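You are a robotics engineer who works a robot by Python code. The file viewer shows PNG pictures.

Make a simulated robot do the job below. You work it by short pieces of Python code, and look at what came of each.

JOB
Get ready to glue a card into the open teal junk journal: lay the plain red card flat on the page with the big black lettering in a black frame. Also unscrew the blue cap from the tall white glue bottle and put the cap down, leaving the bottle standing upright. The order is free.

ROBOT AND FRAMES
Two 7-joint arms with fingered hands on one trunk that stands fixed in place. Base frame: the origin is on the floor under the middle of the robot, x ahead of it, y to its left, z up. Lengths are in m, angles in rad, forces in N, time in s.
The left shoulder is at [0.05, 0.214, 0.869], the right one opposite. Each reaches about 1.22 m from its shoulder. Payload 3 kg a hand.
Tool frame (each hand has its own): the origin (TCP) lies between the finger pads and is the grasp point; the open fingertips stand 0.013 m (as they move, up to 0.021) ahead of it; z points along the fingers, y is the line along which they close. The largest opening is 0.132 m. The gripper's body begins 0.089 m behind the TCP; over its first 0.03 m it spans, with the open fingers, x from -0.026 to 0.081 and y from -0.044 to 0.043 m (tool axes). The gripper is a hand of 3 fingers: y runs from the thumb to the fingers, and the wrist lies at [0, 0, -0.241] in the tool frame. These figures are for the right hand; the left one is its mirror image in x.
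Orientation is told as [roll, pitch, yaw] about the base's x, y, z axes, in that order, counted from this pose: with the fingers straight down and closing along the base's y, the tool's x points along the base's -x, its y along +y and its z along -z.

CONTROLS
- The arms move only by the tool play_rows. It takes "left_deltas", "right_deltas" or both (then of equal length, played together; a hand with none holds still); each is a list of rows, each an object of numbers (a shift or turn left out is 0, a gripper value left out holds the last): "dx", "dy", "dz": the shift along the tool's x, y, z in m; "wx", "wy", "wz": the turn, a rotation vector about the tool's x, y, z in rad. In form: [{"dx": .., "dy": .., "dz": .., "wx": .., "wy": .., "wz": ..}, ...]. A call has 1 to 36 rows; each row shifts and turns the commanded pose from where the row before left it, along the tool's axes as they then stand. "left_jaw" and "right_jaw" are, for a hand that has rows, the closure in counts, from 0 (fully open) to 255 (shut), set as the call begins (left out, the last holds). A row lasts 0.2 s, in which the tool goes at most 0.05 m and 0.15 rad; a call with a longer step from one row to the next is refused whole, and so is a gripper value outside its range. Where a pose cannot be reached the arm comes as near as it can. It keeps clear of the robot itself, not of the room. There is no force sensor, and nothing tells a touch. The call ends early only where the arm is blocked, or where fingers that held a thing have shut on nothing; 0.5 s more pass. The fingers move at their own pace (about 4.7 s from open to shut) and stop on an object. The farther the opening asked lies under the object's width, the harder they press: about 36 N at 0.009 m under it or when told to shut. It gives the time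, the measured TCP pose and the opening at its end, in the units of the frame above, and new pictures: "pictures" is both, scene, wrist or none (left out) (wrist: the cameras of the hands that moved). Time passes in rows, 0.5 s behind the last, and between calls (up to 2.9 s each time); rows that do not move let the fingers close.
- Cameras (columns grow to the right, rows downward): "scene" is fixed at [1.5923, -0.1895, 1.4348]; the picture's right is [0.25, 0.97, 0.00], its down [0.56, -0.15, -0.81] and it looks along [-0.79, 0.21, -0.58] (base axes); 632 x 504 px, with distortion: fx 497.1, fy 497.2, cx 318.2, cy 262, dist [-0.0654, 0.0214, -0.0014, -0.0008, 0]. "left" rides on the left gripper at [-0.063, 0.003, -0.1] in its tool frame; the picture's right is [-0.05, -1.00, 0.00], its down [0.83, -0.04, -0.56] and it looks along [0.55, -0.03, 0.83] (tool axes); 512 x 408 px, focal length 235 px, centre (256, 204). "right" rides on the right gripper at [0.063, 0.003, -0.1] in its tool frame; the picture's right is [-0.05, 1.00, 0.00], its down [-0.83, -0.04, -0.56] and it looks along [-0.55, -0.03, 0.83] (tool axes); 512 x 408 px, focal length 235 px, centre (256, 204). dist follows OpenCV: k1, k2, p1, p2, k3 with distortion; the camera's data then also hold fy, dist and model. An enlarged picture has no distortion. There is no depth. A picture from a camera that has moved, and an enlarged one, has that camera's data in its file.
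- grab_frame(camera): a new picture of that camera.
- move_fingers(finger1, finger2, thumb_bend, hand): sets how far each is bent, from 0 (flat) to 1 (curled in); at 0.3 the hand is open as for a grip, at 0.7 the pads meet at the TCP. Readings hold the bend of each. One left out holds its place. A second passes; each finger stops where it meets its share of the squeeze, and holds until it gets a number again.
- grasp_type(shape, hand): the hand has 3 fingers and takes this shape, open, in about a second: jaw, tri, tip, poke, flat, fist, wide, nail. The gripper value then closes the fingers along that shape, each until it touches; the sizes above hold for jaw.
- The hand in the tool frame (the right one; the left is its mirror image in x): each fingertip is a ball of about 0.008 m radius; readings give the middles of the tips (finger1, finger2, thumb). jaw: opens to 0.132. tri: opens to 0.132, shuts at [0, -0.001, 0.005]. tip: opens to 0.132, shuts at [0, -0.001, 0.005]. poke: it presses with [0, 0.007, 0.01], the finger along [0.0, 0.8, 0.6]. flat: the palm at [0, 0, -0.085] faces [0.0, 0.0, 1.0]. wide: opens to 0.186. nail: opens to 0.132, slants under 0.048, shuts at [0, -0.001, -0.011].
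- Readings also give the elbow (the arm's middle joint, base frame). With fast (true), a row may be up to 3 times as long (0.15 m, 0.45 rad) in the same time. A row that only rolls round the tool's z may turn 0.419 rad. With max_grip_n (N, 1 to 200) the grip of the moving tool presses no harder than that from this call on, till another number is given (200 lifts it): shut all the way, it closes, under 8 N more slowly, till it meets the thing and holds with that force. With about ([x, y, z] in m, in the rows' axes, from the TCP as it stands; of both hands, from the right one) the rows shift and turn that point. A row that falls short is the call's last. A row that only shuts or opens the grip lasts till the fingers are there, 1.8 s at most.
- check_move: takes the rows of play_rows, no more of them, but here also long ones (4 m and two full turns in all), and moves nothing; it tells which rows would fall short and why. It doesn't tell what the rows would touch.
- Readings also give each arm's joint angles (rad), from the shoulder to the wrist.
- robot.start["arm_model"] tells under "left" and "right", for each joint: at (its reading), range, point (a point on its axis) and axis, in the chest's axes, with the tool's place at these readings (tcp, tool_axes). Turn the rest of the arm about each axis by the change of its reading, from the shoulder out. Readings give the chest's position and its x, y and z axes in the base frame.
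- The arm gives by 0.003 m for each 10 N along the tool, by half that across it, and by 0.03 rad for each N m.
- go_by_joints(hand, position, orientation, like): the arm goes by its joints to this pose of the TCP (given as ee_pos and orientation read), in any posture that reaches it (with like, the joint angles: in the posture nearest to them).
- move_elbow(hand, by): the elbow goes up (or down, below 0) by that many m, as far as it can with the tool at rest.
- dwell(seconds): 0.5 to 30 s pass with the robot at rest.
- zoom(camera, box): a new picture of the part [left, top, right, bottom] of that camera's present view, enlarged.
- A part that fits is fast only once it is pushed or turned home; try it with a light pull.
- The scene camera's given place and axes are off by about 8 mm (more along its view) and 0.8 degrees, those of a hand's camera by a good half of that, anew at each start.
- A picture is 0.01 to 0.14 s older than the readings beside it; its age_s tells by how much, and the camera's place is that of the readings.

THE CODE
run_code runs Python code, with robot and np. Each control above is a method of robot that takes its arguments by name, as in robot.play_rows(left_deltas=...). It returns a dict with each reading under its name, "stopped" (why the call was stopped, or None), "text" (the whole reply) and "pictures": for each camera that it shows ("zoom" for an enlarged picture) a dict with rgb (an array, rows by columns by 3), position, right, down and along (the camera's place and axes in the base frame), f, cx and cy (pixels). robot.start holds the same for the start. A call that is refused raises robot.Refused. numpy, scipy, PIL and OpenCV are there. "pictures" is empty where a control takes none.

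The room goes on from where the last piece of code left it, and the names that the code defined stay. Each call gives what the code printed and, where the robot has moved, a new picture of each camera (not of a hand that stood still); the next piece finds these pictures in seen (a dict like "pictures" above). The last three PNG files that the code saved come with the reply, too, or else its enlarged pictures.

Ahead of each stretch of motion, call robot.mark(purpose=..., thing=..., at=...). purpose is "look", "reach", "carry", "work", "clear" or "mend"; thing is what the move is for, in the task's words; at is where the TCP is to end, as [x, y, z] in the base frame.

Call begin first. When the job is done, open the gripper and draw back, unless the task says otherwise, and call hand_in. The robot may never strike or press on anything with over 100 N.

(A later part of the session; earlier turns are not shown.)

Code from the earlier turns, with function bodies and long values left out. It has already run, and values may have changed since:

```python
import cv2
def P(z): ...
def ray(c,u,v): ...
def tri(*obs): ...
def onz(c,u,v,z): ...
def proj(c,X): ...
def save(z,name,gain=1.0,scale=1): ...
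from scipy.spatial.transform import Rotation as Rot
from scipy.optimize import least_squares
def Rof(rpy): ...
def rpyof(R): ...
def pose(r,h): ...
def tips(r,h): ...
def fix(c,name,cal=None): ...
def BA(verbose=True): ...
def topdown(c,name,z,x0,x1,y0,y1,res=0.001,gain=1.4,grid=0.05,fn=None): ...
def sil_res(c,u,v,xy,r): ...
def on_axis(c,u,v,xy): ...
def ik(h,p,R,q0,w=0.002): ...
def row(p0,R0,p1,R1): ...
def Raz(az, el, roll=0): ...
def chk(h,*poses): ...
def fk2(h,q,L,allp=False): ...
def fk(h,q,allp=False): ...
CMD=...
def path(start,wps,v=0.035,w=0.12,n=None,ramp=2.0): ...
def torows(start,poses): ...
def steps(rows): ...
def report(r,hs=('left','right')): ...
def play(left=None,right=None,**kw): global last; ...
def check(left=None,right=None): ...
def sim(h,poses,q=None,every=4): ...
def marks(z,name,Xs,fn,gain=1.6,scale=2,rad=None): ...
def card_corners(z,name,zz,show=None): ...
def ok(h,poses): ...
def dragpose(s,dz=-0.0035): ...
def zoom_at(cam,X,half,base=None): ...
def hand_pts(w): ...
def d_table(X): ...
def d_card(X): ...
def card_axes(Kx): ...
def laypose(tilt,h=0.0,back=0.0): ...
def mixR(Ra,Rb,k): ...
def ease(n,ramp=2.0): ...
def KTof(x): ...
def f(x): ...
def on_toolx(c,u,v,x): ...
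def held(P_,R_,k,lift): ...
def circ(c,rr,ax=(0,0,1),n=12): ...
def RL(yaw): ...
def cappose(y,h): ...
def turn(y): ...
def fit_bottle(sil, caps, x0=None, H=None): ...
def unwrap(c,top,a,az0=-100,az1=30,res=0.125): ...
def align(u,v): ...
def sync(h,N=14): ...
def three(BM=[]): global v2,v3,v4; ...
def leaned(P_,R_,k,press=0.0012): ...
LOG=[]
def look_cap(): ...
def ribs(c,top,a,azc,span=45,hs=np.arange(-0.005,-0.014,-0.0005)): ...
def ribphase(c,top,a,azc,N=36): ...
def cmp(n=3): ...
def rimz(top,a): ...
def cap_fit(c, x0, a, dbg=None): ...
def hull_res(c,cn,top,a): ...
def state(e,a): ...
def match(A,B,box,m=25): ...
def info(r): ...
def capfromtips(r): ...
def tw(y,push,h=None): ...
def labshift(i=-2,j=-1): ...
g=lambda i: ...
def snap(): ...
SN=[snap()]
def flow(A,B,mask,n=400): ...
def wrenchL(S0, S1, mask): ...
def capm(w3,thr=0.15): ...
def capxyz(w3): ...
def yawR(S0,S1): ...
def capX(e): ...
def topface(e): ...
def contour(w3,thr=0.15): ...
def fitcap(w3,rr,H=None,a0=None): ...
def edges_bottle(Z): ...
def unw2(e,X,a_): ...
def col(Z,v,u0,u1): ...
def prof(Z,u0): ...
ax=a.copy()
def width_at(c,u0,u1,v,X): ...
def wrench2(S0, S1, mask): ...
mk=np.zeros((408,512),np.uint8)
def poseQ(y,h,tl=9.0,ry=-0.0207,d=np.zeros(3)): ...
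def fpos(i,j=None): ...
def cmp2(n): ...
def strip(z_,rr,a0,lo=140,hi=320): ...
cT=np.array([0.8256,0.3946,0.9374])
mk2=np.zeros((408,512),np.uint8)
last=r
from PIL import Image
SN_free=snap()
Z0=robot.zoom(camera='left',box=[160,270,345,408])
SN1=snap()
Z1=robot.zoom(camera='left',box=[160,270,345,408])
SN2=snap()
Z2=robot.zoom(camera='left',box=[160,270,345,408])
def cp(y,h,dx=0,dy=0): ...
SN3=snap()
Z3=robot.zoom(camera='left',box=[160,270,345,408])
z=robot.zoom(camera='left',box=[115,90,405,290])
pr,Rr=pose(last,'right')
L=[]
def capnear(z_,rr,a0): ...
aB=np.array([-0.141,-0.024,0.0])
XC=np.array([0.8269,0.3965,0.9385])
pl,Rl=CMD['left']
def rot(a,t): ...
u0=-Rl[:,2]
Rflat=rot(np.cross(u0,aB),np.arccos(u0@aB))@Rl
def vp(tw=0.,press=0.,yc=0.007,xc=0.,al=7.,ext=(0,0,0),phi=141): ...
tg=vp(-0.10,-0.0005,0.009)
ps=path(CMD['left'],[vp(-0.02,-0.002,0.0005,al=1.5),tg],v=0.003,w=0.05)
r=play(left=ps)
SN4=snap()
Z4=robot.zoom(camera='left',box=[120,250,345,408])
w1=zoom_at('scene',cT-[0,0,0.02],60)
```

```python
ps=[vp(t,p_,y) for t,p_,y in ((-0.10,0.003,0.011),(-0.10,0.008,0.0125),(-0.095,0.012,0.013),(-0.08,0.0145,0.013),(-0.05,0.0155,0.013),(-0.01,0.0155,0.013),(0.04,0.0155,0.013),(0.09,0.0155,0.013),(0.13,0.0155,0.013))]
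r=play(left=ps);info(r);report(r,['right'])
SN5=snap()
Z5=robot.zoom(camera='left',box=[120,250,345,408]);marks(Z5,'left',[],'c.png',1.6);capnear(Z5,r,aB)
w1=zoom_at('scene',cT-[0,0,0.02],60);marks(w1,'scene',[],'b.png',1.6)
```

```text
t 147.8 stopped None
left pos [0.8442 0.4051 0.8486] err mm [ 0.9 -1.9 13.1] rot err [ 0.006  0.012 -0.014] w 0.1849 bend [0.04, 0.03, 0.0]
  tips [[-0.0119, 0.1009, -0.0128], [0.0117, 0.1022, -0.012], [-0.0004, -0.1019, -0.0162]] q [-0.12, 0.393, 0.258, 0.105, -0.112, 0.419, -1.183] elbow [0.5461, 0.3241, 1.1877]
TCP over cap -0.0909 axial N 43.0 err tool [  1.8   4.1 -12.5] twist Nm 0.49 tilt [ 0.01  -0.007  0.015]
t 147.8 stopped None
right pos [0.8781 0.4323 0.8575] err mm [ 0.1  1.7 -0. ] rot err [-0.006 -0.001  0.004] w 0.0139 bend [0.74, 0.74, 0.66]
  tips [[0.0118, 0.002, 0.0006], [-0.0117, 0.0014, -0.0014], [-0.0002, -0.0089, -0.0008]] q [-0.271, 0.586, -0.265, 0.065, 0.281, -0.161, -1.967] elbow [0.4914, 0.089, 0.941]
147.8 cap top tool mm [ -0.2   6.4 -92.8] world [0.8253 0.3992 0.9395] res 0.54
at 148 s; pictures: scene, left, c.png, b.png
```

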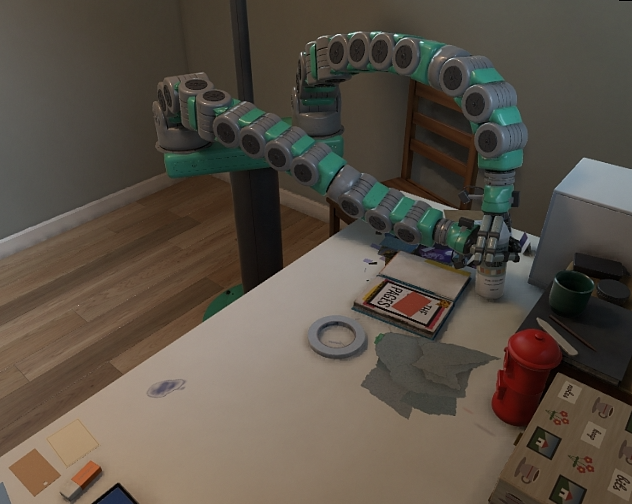

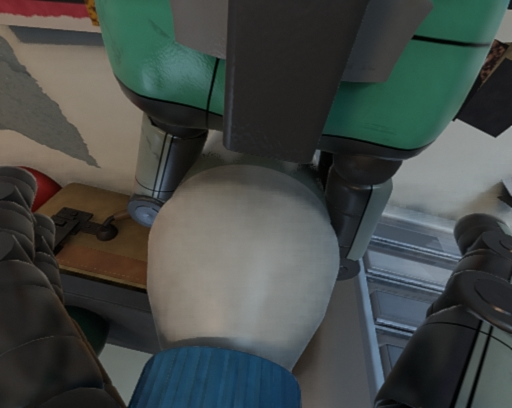

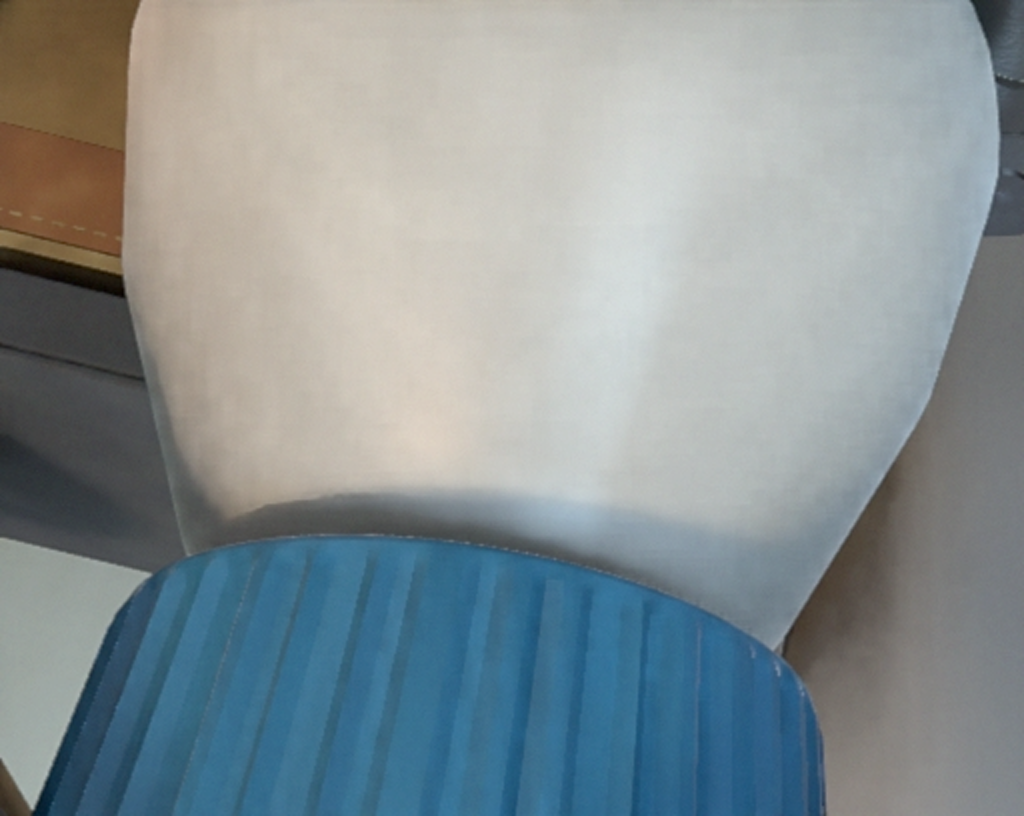

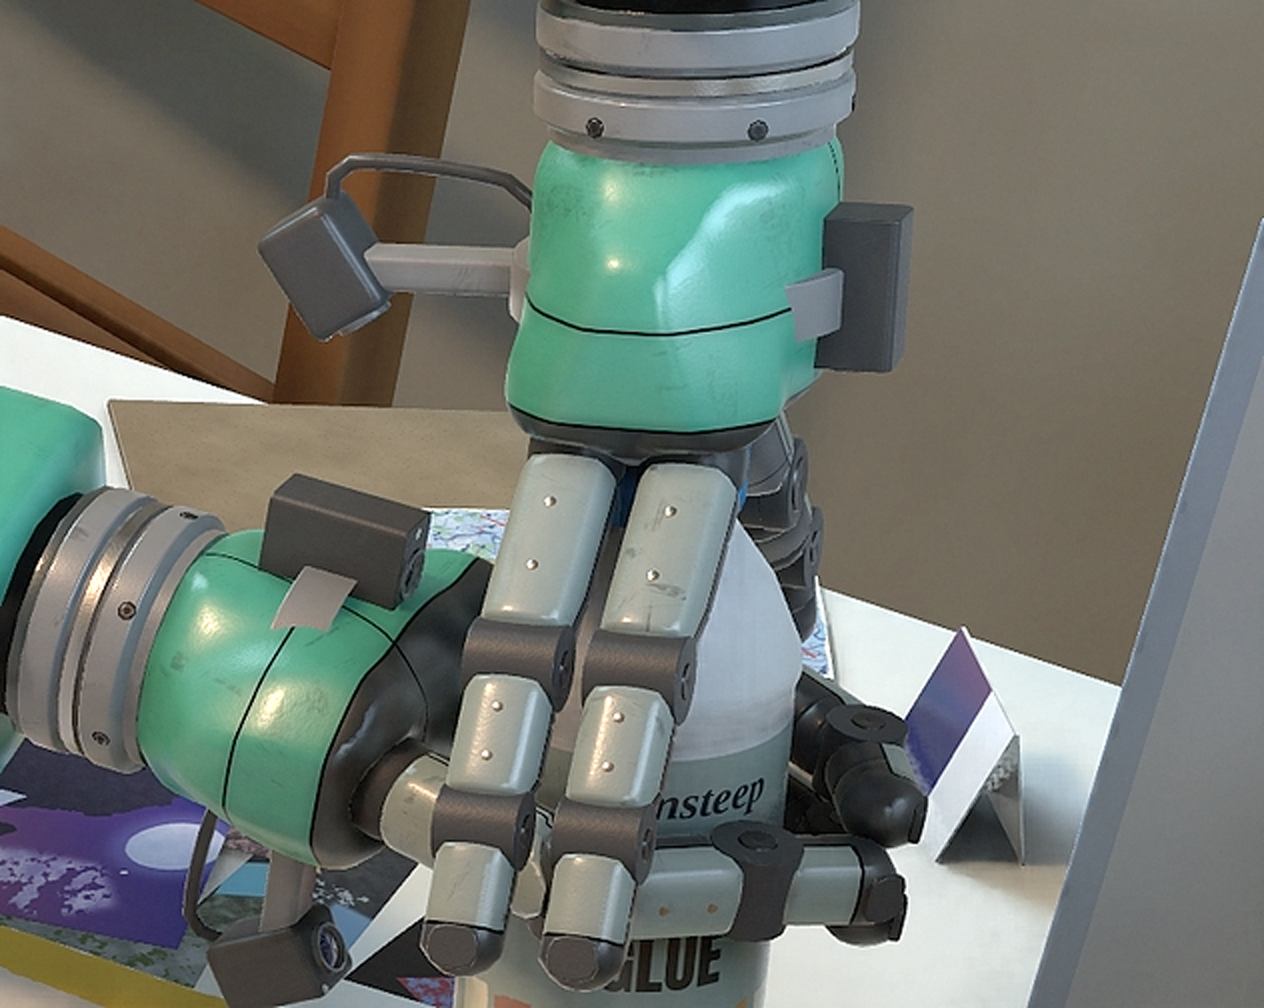

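```python
def strip2(z_,rr,a0,lo=140,hi=290):
    X=capnear(z_,rr,a0);c=fix(z_,'left')
    d=c['position']-X;d-=a0*(a0@d);azc=np.degrees(np.arctan2(d[1],d[0]))%360
    n=int((hi-lo)*10)-1;S=ribs(c,X,a0,(lo+hi)/2,(hi-lo)/2,np.arange(-0.0095,-0.0175,-0.00005))[:,:n].astype(np.float32);th=np.arange(lo,hi,0.1)[:n]
    S=np.clip(128+(S-cv2.GaussianBlur(S,(0,1),60))*8,0,255).astype(np.uint8);S[:,np.abs((th-azc+180)%360-180)>62]=0;S[:8,::100]=255;print('azc',azc);return S
Image.fromarray(np.vstack([strip2(Z,S['r'],a) for Z,S,a in ((Z1,SN1,ax),(Z2,SN2,aB),(Z3,SN3,aB),(Z4,SN4,aB),(Z5,SN5,aB))])).save('a.png')
```

```text
140.8 cap top tool mm [ -0.5  -0.2 -92. ] world [0.8245 0.3954 0.9401] res 0.83
azc 206.86112481450172
142.8 cap top tool mm [ -0.6  -1.1 -94.5] world [0.8264 0.3973 0.9403] res 0.9
azc 217.36669782102956
143.9 cap top tool mm [  0.6  -0.9 -93. ] world [0.8271 0.3966 0.9399] res 1.02
azc 219.6831135355893
145.6 cap top tool mm [  0.2   6.8 -88.4] world [0.826  0.397  0.9401] res 0.54
azc 206.54315794471478
147.8 cap top tool mm [ -0.2   6.4 -92.8] world [0.8253 0.3992 0.9395] res 0.54
azc 218.50214390807741
at 148 s; pictures: a.png
```

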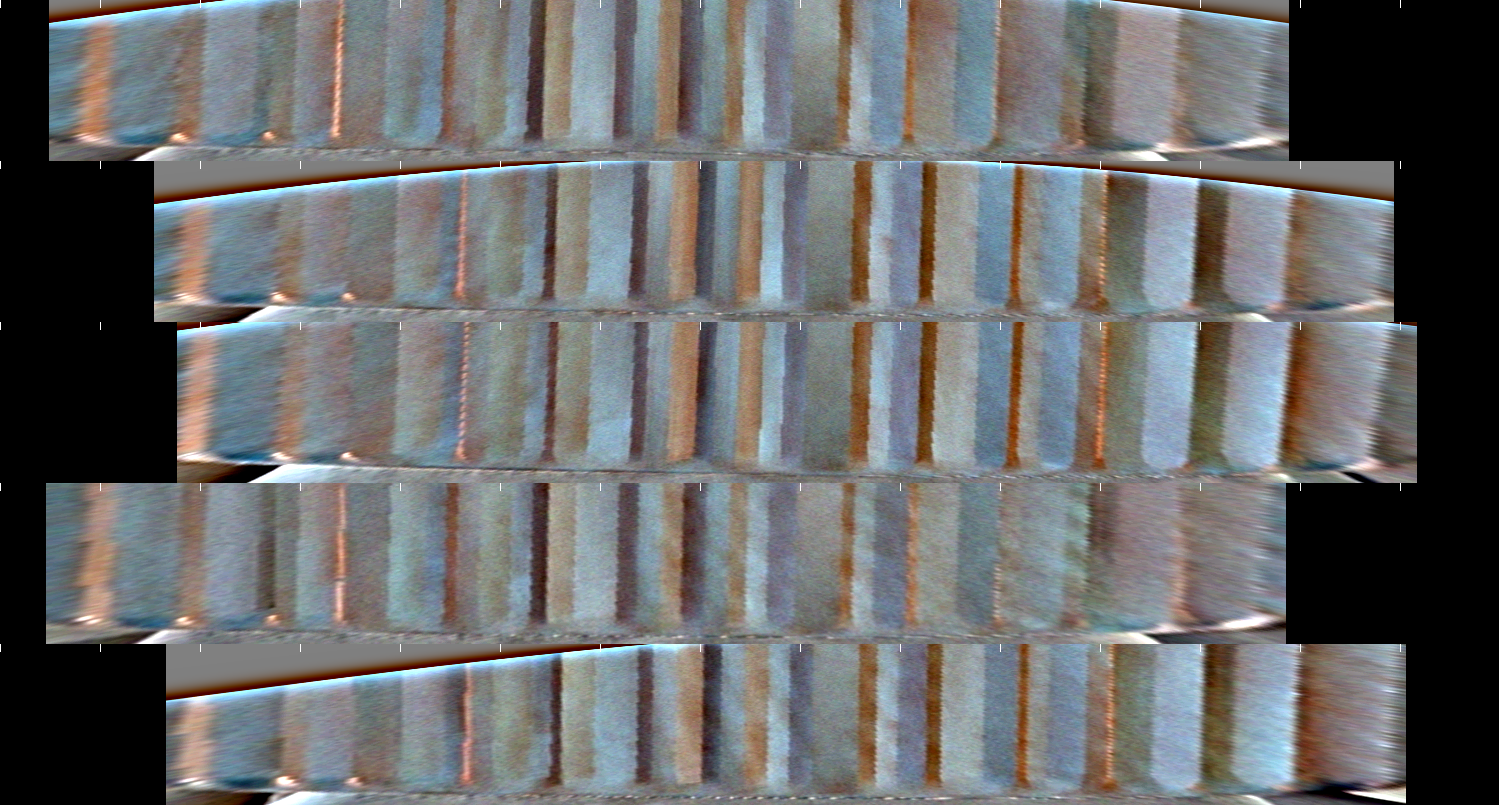

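```python
for S in SN+[SN_free,SN1,SN2,SN4,SN5]:
    r=S['r'];out=[]
    for h in ('left','right'):
        p,R=pose(r,h);pc,Rc=S['cmd'][h]
        out+=[(Rc.T@(p-pc)*1000).round(1),(Rot.from_matrix(Rc.T@R).as_rotvec()*1000).round(0)]
    t=np.array(r['left_fingertips'])*1000
    print(round(r['time_s'],1),*out,'yaw',r['left_orientation'][2],'h',round((pose(r,'left')[0]-cT)@ax*1000,1),'sep',round(t[:2,1].mean()-t[2,1],1))
print(robot.start['text'])
print(robot.start['arm_model']['left'])
```

```text
96.5 [-1.1 -2.5  0.9] [ 3.  1. 11.] [-2.1 -0.7 -0. ] [-11.  -2.   4.] yaw 2.546 h 1.3 sep 39.6
98.0 [-0.   0.4  1.2] [-3.  0.  4.] [-1.5 -0.7  0.5] [-1.  3. -1.] yaw 2.553 h 0.9 sep 58.0
100.1 [0.4 0.2 0.6] [-1. -1.  3.] [-1.3 -0.4  0.2] [-3.  5. -4.] yaw 2.552 h 2.0 sep 39.9
101.0 [-1.1 -0.7  0.4] [-4. -7.  7.] [-1.7 -0.1  1.6] [-14.  13.   4.] yaw -2.869 h 2.2 sep 37.8
102.5 [ 1.   0.3 -0.6] [-2. -1.  4.] [-1.3 -0.8 -1.6] [ 1. 13. -4.] yaw -2.866 h 3.2 sep 57.0
103.9 [ 1.8 -0.7 -0.9] [ 5. -0.  0.] [-1.3 -0.8 -1.6] [-1. 13. -3.] yaw -2.859 h 16.9 sep 50.8
105.6 [  2.6  -0.9 -15.6] [20. 12. -1.] [-0.7 -1.   0.8] [ 1. 12. -3.] yaw -2.858 h 11.6 sep 41.7
107.5 [ 0.3  0.1 -0.6] [ 1.  1. -4.] [-1.5 -0.7  0.8] [-4. 11.  0.] yaw -2.855 h -4.5 sep 45.9
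108.6 [0.5 0.4 0.1] [-1. -2. -5.] [-1.6 -0.3  0.6] [-4.  9.  0.] yaw -2.854 h 8.4 sep 44.4
109.7 [ 0.5  0.5 -0.3] [-1. -2. -5.] [-1.6 -0.1  0.9] [ 1.  9. -1.] yaw -2.854 h 8.8 sep 42.8
110.6 [ 1.4 -0.8 -5.7] [ 4.  3. -4.] [ 0.1 -1.8  0.5] [-1. 10.  3.] yaw -2.855 h 6.8 sep 42.5
111.5 [ 0.1 -1.6 -3.9] [-1.  2. -4.] [-0.  -1.9  0.4] [1. 9. 4.] yaw -2.855 h -1.5 sep 42.7
112.2 [ 0.  -1.7 -3.7] [-3.  3. -4.] [-0.  -1.9  0.4] [-2.  8.  3.] yaw -2.855 h -1.7 sep 42.4
113.7 [ 1.   0.4 -3. ] [-6.  2. -4.] [-0.  -2.1  0.4] [-3.  8.  4.] yaw -2.855 h -2.6 sep 40.0
116.7 [ 0.9  0.4 -2.8] [-7.  2. -4.] [-0.  -2.2  0.3] [-3.  8.  4.] yaw -2.855 h -2.8 sep 40.0
118.6 [0.3 1.7 1.1] [ 1.  5. -1.] [-1.2 -0.7  0.4] [ 1.  8. -2.] yaw -2.858 h 9.8 sep 44.5
119.7 [0.5 1.6 1.1] [ 1.  5. -1.] [-1.2 -0.5  0.3] [ 1.  8. -3.] yaw -2.858 h 9.8 sep 42.0
124.6 [ 1.9  0.2 -4.5] [2. 8. 0.] [-1.3 -0.8  0.5] [ 0.  7. -2.] yaw -2.859 h 7.9 sep 40.8
126.6 [ 1.9  0.2 -4.7] [1. 8. 0.] [-1.3 -0.8  0.5] [-1.  7. -1.] yaw -2.859 h 8.1 sep 40.2
127.5 [ 2.   0.9 -4.8] [ 2.  5. 10.] [-1.3 -0.6  0.8] [-4.  7. -0.] yaw -2.697 h 8.2 sep 42.8
130.5 [ 1.8  0.7 -4.8] [2. 5. 8.] [-1.2 -0.7  0.7] [-1.  8. -2.] yaw -2.695 h 8.3 sep 42.9
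131.6 [0.7 0.4 0.8] [-3.  7. -4.] [-1.3 -0.8  0.2] [ 0.  7. -4.] yaw -2.703 h 12.0 sep 43.8
132.3 [1.4 0.3 0.6] [-3.  7. -4.] [-1.3 -1.   0.4] [ 2.  8. -1.] yaw -2.703 h 12.6 sep 40.4
134.1 [-0.5  1.5 -3.6] [ 1. -1. 14.] [-1.4  0.8  1.2] [-4.  7. -4.] yaw -2.158 h -5.5 sep 41.8
135.5 [-0.1 -0.7  0.2] [4. 1. 0.] [-1.1 -0.8  0.4] [-2.  7. -1.] yaw -2.144 h -9.2 sep 61.8
139.8 [-0.4  0.6  0.5] [ 1.  0. -0.] [-1.1 -0.5  0.5] [ 0.  7. -2.] yaw -2.717 h -78.5 sep 203.5
140.8 [ 0.1  0.5 -3.8] [ 1. -1.  2.] [-1.1 -0.8  0.7] [ 0.  7. -0.] yaw -2.719 h -89.2 sep 203.5
142.8 [  3.3   1.2 -14.1] [-1.  2. 15.] [-1.4 -0.3  1.7] [-13.   3.   0.] yaw -2.53 h -91.9 sep 203.5
145.6 [-0.4  1.2 -1.3] [ 3. -0.  2.] [-0.8  0.5  0.1] [ 2.  2. -3.] yaw -2.592 h -86.0 sep 203.5
147.8 [  1.8   4.3 -12.4] [10. -7. 15.] [-0.   1.3  1.1] [-5.  2. -5.] yaw -2.372 h -90.9 sep 203.5
time_s: 0.0
left_ee_pos: [0.5525, 0.3036, 1.1311]
left_orientation: [0.0, -0.002, 0.181]
left_gripper_width: 0.1317
left_shape: jaw
left_bend: [0.3, 0.3, 0.3]
left_fingertips: [[-0.0122, 0.0741, 0.005], [0.0123, 0.0739, 0.0043], [-0.0001, -0.0752, 0.0038]]
left_joint angles: [0.108, 0.099, 0.044, 0.295, -0.084, 0.553, 1.611]
left_elbow: [0.3078, 0.2672, 1.4598]
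right_ee_pos: [0.6061, -0.1735, 1.0694]
right_orientation: [0.001, 0.0, 0.182]
right_gripper_width: 0.1317
right_shape: jaw
right_bend: [0.3, 0.3, 0.3]
right_fingertips: [[0.0122, 0.0731, 0.0049], [-0.0118, 0.0743, 0.0045], [-0.0002, -0.0748, 0.004]]
right_joint angles: [-0.274, 0.138, 0.145, 0.291, -0.264, 0.517, -1.59]
right_elbow: [0.3655, -0.2141, 1.4224]
chest position: [-0.0002, -0.0007, 0.9543]
chest axes: [[1.0, 0.0, 0.0], [0.0, 1.0, 0.0], [0.0, 0.0, 1.0]]
{'at': [0.10821, 0.10036, 0.04398, 0.29426, -0.0843, 0.55397, 1.61042], 'range': [[-2.46091, 2.46091], [-0.41888, 0.64577], [-0.62832, 0.62832], [-0.29671, 0.64577], [-2.86234, 2.86234], [-0.68068, 0.68068], [-3.00197, 3.00197]], 'point': [[0.05, 0.2137, -0.085], [0.0726, 0.2162, 0.1496], [0.1168, 0.2244, 0.2943], [0.3069, 0.2679, 0.5047], [0.3816, 0.2786, 0.5116], [0.5527, 0.303, 0.4194], [0.5527, 0.303, 0.3594]], 'axis': [[0.0, 0.0, 1.0], [-0.3239, 2.9825, 0.0], [-1.8989, -0.2062, 0.5928], [-0.5337, 3.95, -0.3353], [-0.9858, -0.1409, -0.0913], [-0.4246, 2.9698, 0.0002], [-0.0002, -0.0001, 1.0]], 'slides': [False, False, False, False, False, False, False], 'tcp': [0.5527, 0.3031, 0.178], 'tool_axes': [[-0.9835, -0.1807, -0.0002], [-0.1807, 0.9835, 0.0001], [0.0002, 0.0001, -1.0]]}
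at 148 s; pictures: none, as the robot has not moved
```

```python
for i,j in ((0,1),(3,4),(19,21),(20,21),(23,24)):
    for m in (mk,mk2):
        try: print(i,j,end=' ');wrench2(SN[i],SN[j],m)
        except Exception as ex: print(ex)
m3=np.zeros((408,512),np.uint8);m3[5:165,5:60]=1;m3[120:215,60:125]=1;m3[60:170,440:507]=1;m3[135:175,395:440]=1
for a,b in ((SN2,SN1),(SN2,SN_free),(SN1,SN_free),(SN5,SN4),(SN5,SN2),(SN4,SN1),(SN2,SN3)):
    try: print(a['r']['time_s'],b['r']['time_s'],end=' ');wrench2(a,b,m3)
    except Exception as ex: print(ex)
```

```text
0 1 54 moved mm [ 0.3 -5.8  3.8] load on hand [  2.11 -38.64  12.8   -0.14  -0.34   0.53] sd [5.63 2.7  0.9  0.06 0.15 0.03] res 0.38
0 1 91 moved mm [2.5 3.1 4.1] load on hand [16.9  20.48 13.55  0.9  -0.68  0.44] sd [2.88 1.95 0.53 0.03 0.08 0.02] res 0.62
3 4 58 moved mm [-1.8 -0.4  1. ] load on hand [-11.93  -2.83   3.47  -0.1   -0.15   0.15] sd [1.58 1.11 0.37 0.02 0.04 0.01] res 0.05
3 4 63 moved mm [-2.3 -0.7  0.9] load on hand [-15.15  -4.67   2.89  -0.12  -0.08   0.13] sd [1.75 1.   0.3  0.02 0.05 0.01] res 0.09
19 21 59 moved mm [1.7 2.1 4.9] load on hand [  8.58   6.56 -14.81   0.08   0.03   0.45] sd [2.51 1.49 0.49 0.03 0.07 0.  ] res 0.05
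19 21 62 moved mm [3.1 2.1 5.3] load on hand [ 18.11   6.19 -13.27   0.05  -0.22   0.46] sd [2.15 1.12 0.36 0.02 0.06 0.  ] res 0.07
20 21 61 moved mm [1.2 2.  4.7] load on hand [  5.45   5.6  -15.45   0.11   0.06   0.39] sd [2.41 1.48 0.46 0.03 0.06 0.  ] res 0.05
20 21 61 moved mm [3.  1.7 5.4] load on hand [ 17.45   4.11 -13.02   0.05  -0.26   0.4 ] sd [1.85 1.1  0.32 0.02 0.05 0.  ] res 0.08
23 24 68 moved mm [-1.1  1.5 -3.8] load on hand [ -7.27  10.13 -12.65  -0.11  -0.05   0.44] sd [1.78 1.51 0.38 0.03 0.05 0.01] res 0.08
23 24 88 moved mm [-0.9  2.1 -3.9] load on hand [ -6.25  14.07 -12.9   -0.04  -0.07   0.44] sd [0.94 0.68 0.24 0.01 0.03 0.  ] res 0.05
142.8 140.8 3 moved mm [10.1 16.4 -5.6] load on hand [ 46.07 120.72 -61.97   1.12  -1.75   0.09] sd [3.33 6.72 0.86 0.16 0.2  0.03] res 0.37
142.8 139.8 4 moved mm [ 5.4  4.5 10.6] load on hand [ 31.15  36.53 -57.99   0.22  -0.31   0.38] sd [2.39 4.05 0.57 0.11 0.13 0.03] res 0.26
140.8 139.8 5 moved mm [ -2.  -15.6  37.6] load on hand [ -13.33 -104.24   75.39   -4.55    2.48    0.75] sd [3.08 5.04 5.75 0.19 0.15 0.11] res 0.43
147.8 145.6 3 moved mm [ 0.4 -4.2  4.5] load on hand [ 15.98  20.99 -37.08   0.2   -0.21   0.45] sd [5.18 5.22 3.34 0.11 0.12 0.12] res 0.04
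147.8 142.8 13 moved mm [ 6.3 -2.2 -0.7] load on hand [-7.98 16.73  5.65  0.51 -0.21 -0.02] sd [1.56 3.39 0.31 0.06 0.08 0.02] res 0.09
145.6 140.8 10 moved mm [ 5.1 -0.5 -0.8] load on hand [-19.29  -1.12  15.56  -0.14   0.26  -0.13] sd [6.91 2.14 3.09 0.12 0.16 0.11] res 0.11
142.8 143.9 21 moved mm [-2.  -1.7  1.2] load on hand [-4.16 -4.   27.49  0.15 -0.13 -5.64] sd [0.71 1.08 0.18 0.02 0.03 0.01] res 0.06
at 148 s; pictures: none, as the robot has not moved
```

```python
def vq(tw,press,push,al=7.):
    d=rot(aB,tw+np.radians(150))@Rflat[:,1]
    return vp(tw,press,0.013,al=al,ext=push*d)
ps=[vq(t,0.0155,e,7+e*150) for t,e in ((0.16,0.001),(0.21,0.003),(0.27,0.005),(0.33,0.007),(0.39,0.008),(0.43,0.008))]
print(check(left=ps))
r=play(left=ps);info(r);report(r,['right'])
SN6=snap()
Z6=robot.zoom(camera='left',box=[120,250,345,408])
Image.fromarray(np.vstack([strip2(Z,S['r'],a) for Z,S,a in ((Z4,SN4,aB),(Z5,SN5,aB),(Z6,SN6,aB))])).save('a.png')
w1=zoom_at('scene',cT-[0,0,0.08],80);marks(w1,'scene',[],'b.png',1.6)
```

```text
[(6, np.float64(0.0022), np.float64(0.06))]
every row is in reach
left fingertips at the last pose, as now bent (base frame): [[0.915, 0.354, 0.867], [0.927, 0.375, 0.871], [0.748, 0.463, 0.828]]
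None
t 149.5 stopped None
left pos [0.8397 0.4093 0.8498] err mm [ 1.2 -5.  14.4] rot err [ 0.008  0.018 -0.023] w 0.185 bend [0.03, 0.04, 0.0]
  tips [[-0.0119, 0.1009, -0.0128], [0.0122, 0.1007, -0.012], [-0.0004, -0.1019, -0.0162]] q [-0.18, 0.382, 0.297, 0.117, -0.192, 0.4, -0.88] elbow [0.5391, 0.3155, 1.1942]
TCP over cap -0.0891 axial N 47.0 err tool [ -1.2   6.5 -13.8] twist Nm 0.82 tilt [ 0.016 -0.007  0.025]
t 149.5 stopped None
right pos [0.8756 0.4341 0.8581] err mm [-2.4  3.5  0.6] rot err [-0.014 -0.013  0.008] w 0.0139 bend [0.74, 0.74, 0.66]
  tips [[0.0118, 0.002, 0.0006], [-0.0118, 0.0037, 0.0004], [0.0, -0.0083, -0.0009]] q [-0.279, 0.585, -0.264, 0.068, 0.279, -0.164, -1.976] elbow [0.4903, 0.0912, 0.9414]
145.6 cap top tool mm [  0.2   6.8 -88.4] world [0.826  0.397  0.9401] res 0.54
azc 206.54315794471478
147.8 cap top tool mm [ -0.2   6.4 -92.8] world [0.8253 0.3992 0.9395] res 0.54
azc 218.50214390807741
149.5 cap top tool mm [  1.4   6.7 -91.2] world [0.8221 0.4025 0.9392] res 1.53
azc 234.6234459374092
at 149 s; pictures: scene, left, a.png, b.png
```

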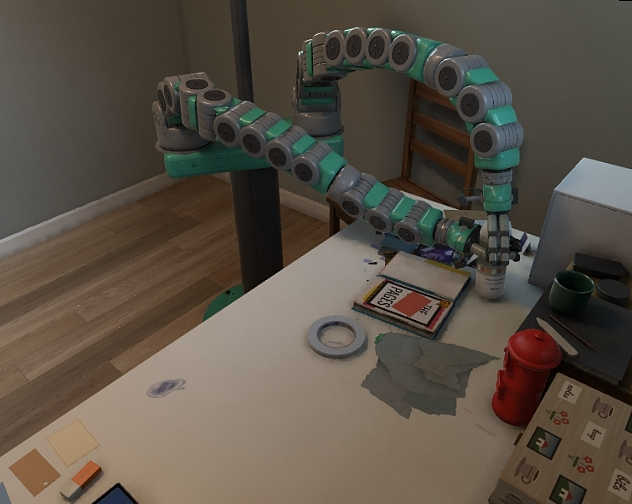

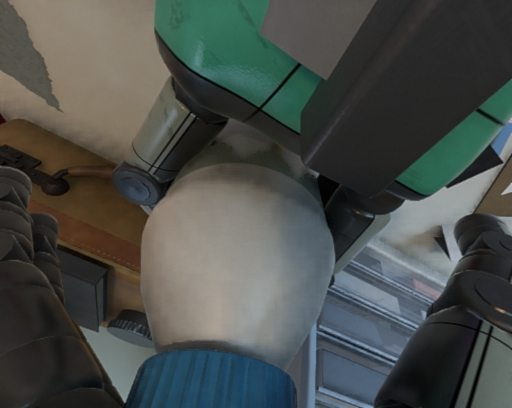

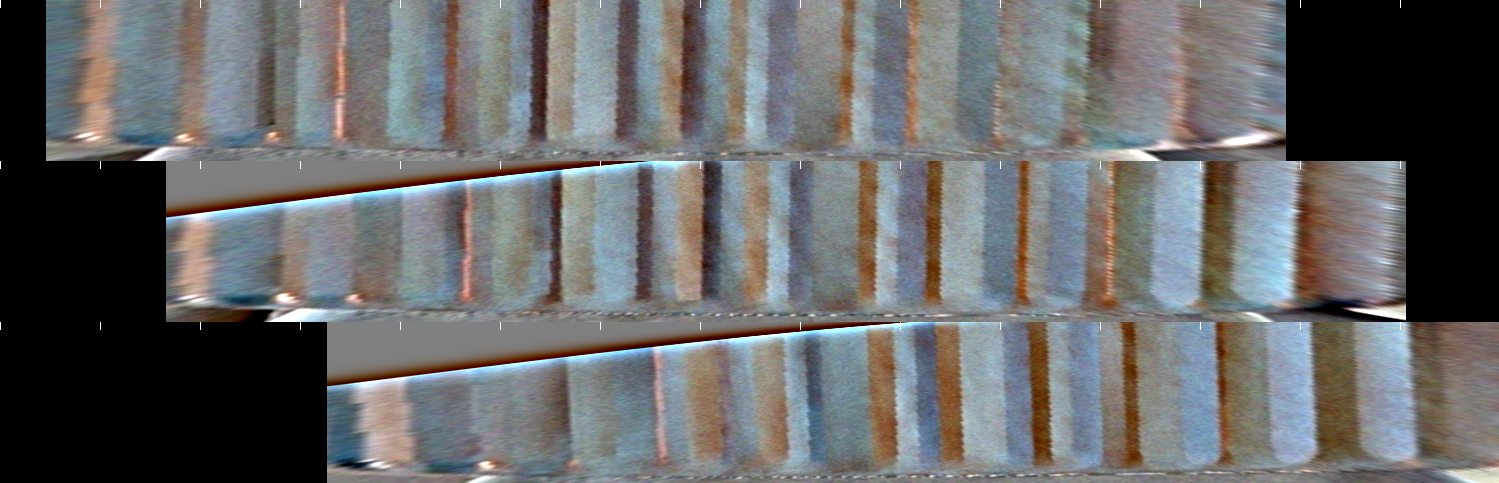

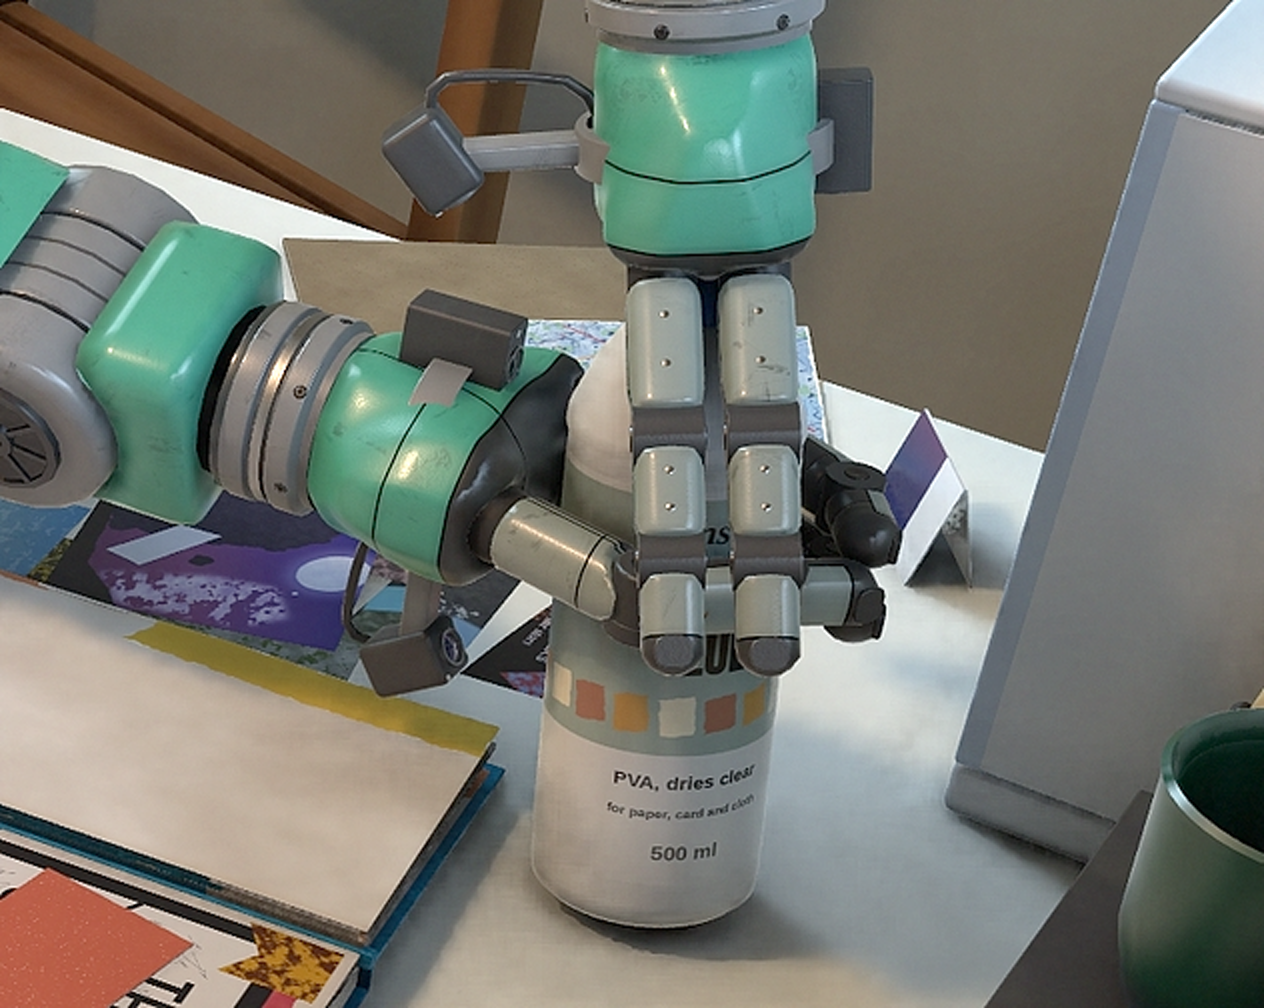

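```python
def lab(S,X,foot=np.array([0.855,0.402,0.745])):
    c=fix(S['R'],'right');a0=X-foot;a0/=np.linalg.norm(a0)
    im=c['rgb'].astype(np.float32)
    return im
base=cv2.cvtColor(SN4['R']['rgb'],cv2.COLOR_RGB2LAB).astype(np.float32)
def sh(S,box):
    l,t,r_,b=box;im=cv2.cvtColor(S['R']['rgb'],cv2.COLOR_RGB2LAB).astype(np.float32)
    A=cv2.resize(cv2.GaussianBlur(base[t:b,l:r_,1:].sum(-1),(0,0),1),None,fx=5,fy=5);B=cv2.resize(cv2.GaussianBlur(im[t-12:b+12,l-20:r_+20,1:].sum(-1),(0,0),1),None,fx=5,fy=5)
    m=cv2.matchTemplate(B,A,cv2.TM_CCOEFF_NORMED);_,mx,_,lc=cv2.minMaxLoc(m);return round(lc[0]/5-20,1),round(lc[1]/5-12,1),round(mx,2)
def edges(S):
    g=cv2.GaussianBlur(S['R']['rgb'].astype(np.float32),(0,0),0.8);o=[]
    for v in (20,40):
        d=np.abs(np.diff(g[v-1:v+2].mean(0),axis=0)).sum(-1);o+=[45+int(np.argmax(d[45:90])),370+int(np.argmax(d[370:405]))]
    return o
for S in (SN_free,SN1,SN2,SN3,SN4,SN5,SN6):
    p,R=pose(S['r'],'right');print(S['r']['time_s'],sh(S,(170,135,330,232)),edges(S),'yaw',np.degrees(np.arctan2(R[1,2],R[0,2])).round(2))
save({'rgb':np.hstack([SN4['R']['rgb'],SN6['R']['rgb']])},'a.png',2.0,1)
marks(Z6,'left',[],'c.png',1.8)
save({'rgb':np.hstack([SN4['S2']['rgb'],SN6['S2']['rgb']])},'b.png',1.8,1)
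```

```text
139.8 (0.6, -1.2, 1.0) [62, 381, 69, 378] yaw 36.93
140.8 (0.6, -1.0, 1.0) [62, 381, 69, 378] yaw 36.93
142.8 (-0.4, 1.4, 1.0) [60, 383, 67, 380] yaw 37.68
143.9 (0.6, -0.4, 1.0) [62, 382, 69, 379] yaw 37.85
145.6 (0.0, 0.0, 1.0) [60, 381, 67, 378] yaw 37.5
147.8 (-1.0, 1.0, 1.0) [60, 382, 67, 379] yaw 37.85
149.5 (-4.2, 1.6, 0.99) [56, 378, 64, 375] yaw 38.09
at 149 s; pictures: a.png, c.png, b.png
```

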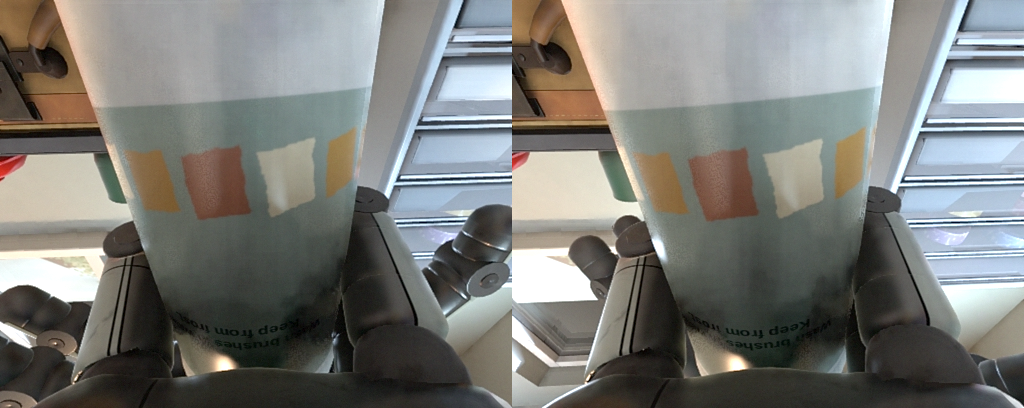

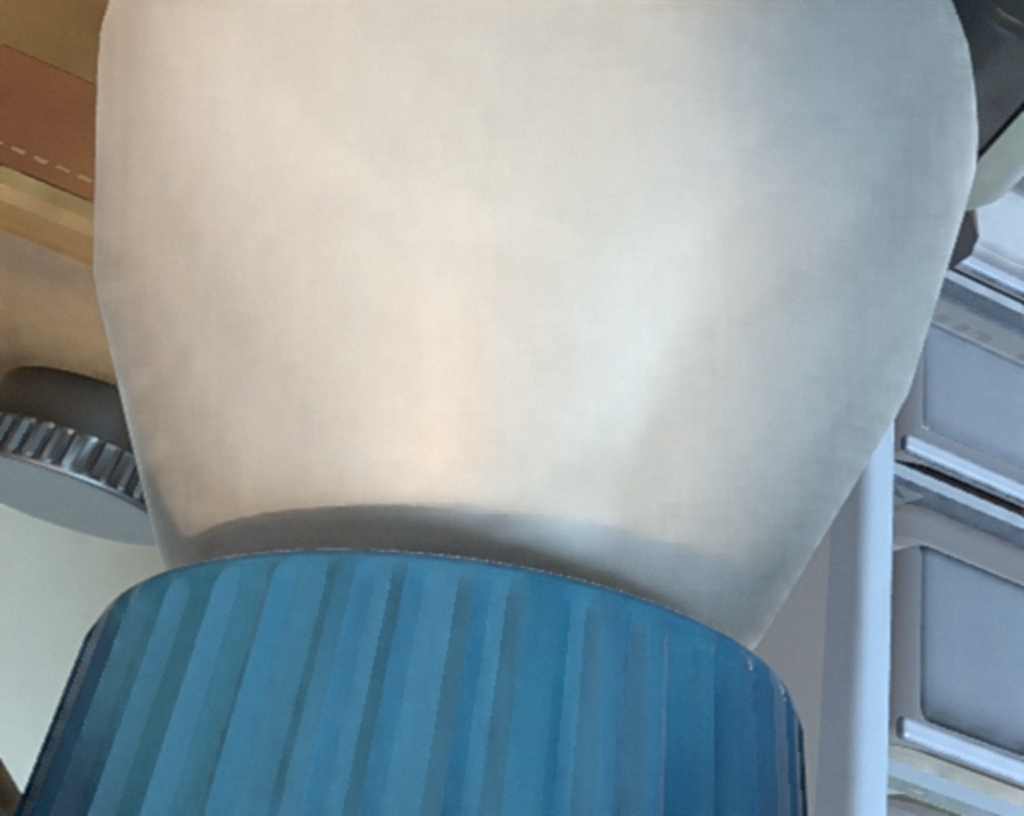

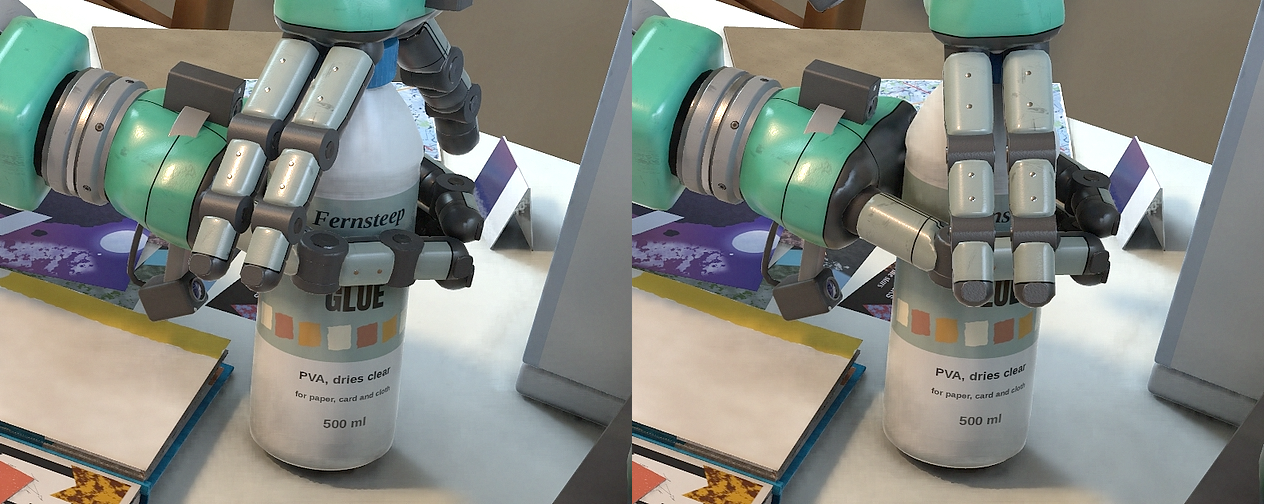

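```python
rows=[]
for i in (0,4,11,16,17,18,38):
    try: rows.append(strip(LOG[i][2],LOG[i][0],ax,90,260))
    except Exception as ex: print(i,ex)
rows.append(strip2(Z1,SN1['r'],ax,90,260))
Image.fromarray(np.vstack(rows)).save('a.png')
```

```text
73.1 [0.8229 0.3941 0.9407] [-0.5  1.9 -7.1] 0.87 123.0
76.4 [0.8207 0.3962 0.9418] [-5.4  2.8 -8.4] 0.99 145.7
92.0 [0.8252 0.3947 0.9406] [-1.4 -0.7 -3.4] 0.33 129.5
100.1 [0.8239 0.3933 0.9415] [-2.   1.2 -2.4] 0.45 151.8
101.0 [0.8289 0.3952 0.9422] [ 6.9  2.  -2. ] 1.07 199.6
102.5 [0.825  0.3962 0.9407] [ 1.  -1.1 -0.1] 0.45 200.9
134.1 [0.8232 0.3977 0.9417] [ 1.7 -3.2 -9.9] 0.92 240.6
140.8 cap top tool mm [ -0.5  -0.2 -92. ] world [0.8245 0.3954 0.9401] res 0.83
azc 206.86112481450172
at 149 s; pictures: a.png
```

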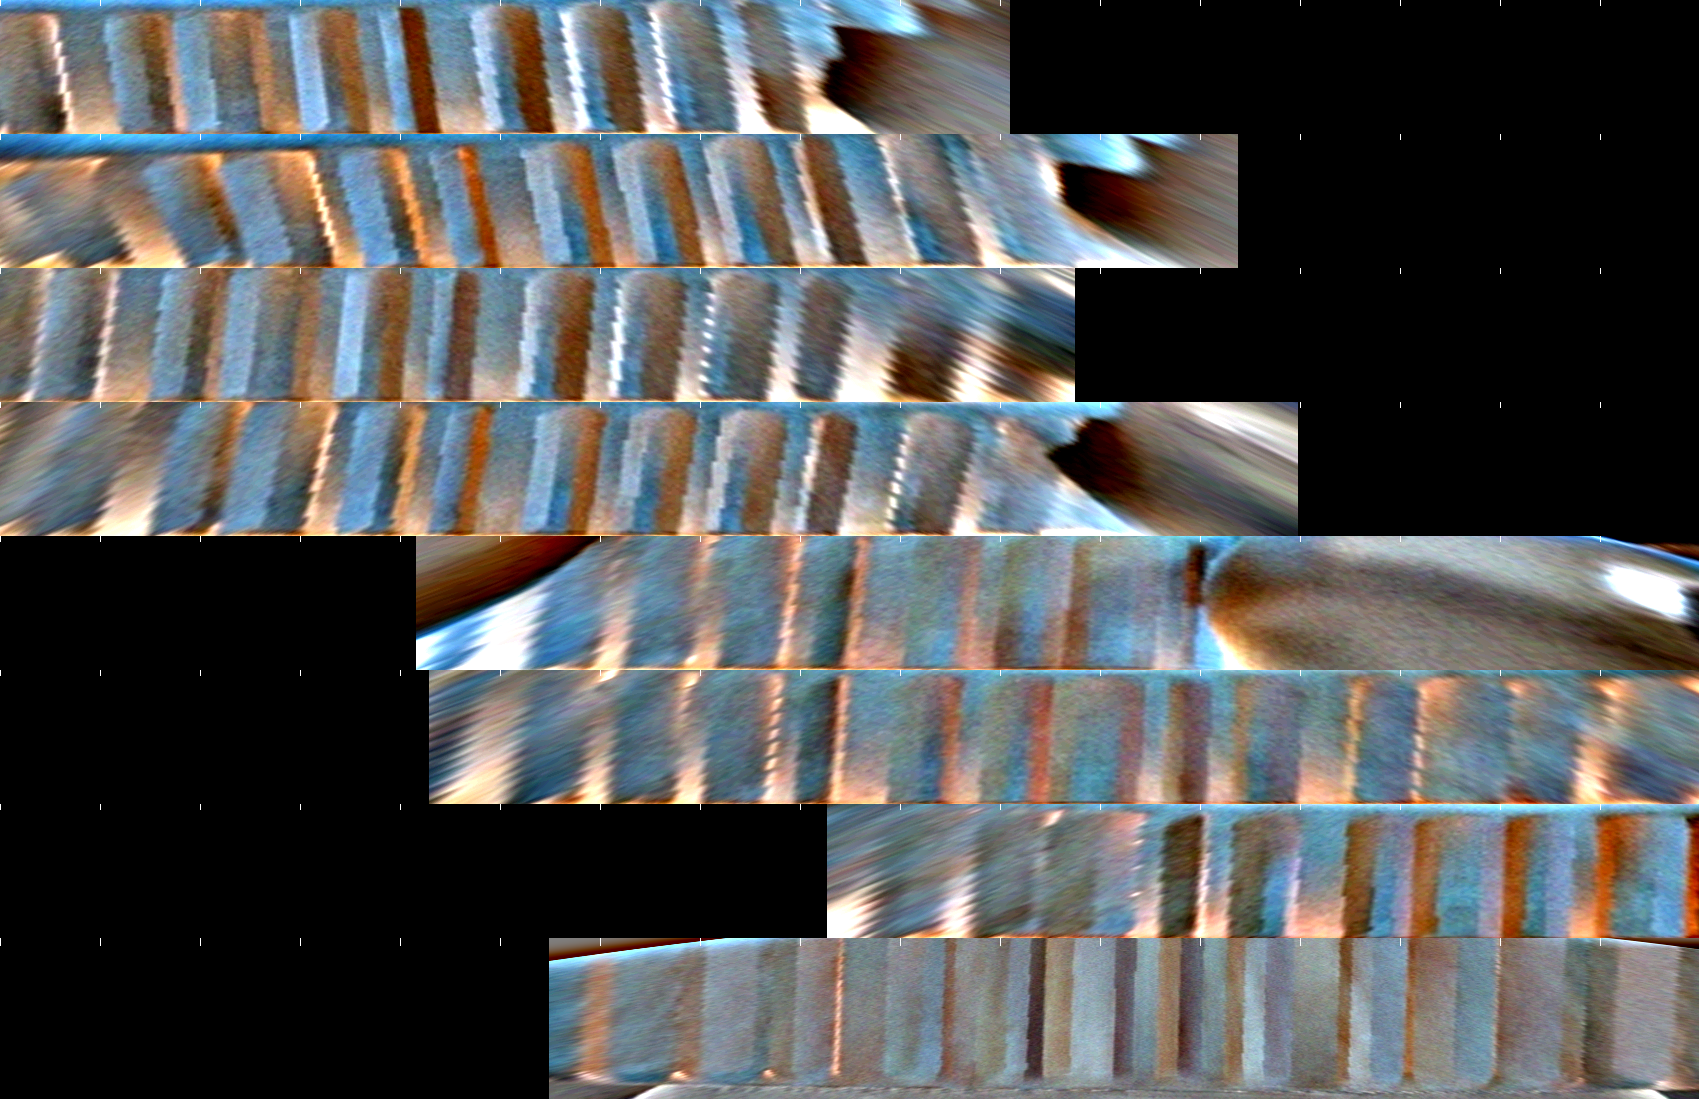

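```python
ims=[P(LOG[i][1])['rgb'] for i in (0,4,11,16)]
print([a.shape for a in ims],[(P(LOG[i][1])['cx'],P(LOG[i][1])['cy'],P(LOG[i][1])['f']) for i in (0,4,11,16)])
H=min(a.shape[0] for a in ims);W=min(a.shape[1] for a in ims)
ims=[a[150:H,130:W-130] for a in ims]
save({'rgb':np.vstack([np.hstack(ims[:2]),np.hstack(ims[2:])])},'a.png',1.8,2)
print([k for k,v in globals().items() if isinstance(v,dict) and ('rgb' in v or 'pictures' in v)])
```

```text
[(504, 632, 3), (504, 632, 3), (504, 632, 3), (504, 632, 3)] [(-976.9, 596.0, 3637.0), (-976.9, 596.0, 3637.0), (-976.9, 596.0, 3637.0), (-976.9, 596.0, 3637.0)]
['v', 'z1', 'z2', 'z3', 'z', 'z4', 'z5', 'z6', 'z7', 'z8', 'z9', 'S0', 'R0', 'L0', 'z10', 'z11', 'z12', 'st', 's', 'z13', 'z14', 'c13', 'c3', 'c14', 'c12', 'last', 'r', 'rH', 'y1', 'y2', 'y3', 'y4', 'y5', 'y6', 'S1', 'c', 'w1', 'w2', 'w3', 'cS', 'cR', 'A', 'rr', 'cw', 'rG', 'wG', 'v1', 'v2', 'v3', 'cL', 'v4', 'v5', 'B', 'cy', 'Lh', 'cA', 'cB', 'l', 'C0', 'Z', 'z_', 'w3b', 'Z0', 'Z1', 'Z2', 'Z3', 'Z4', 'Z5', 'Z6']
at 149 s; pictures: a.png
```

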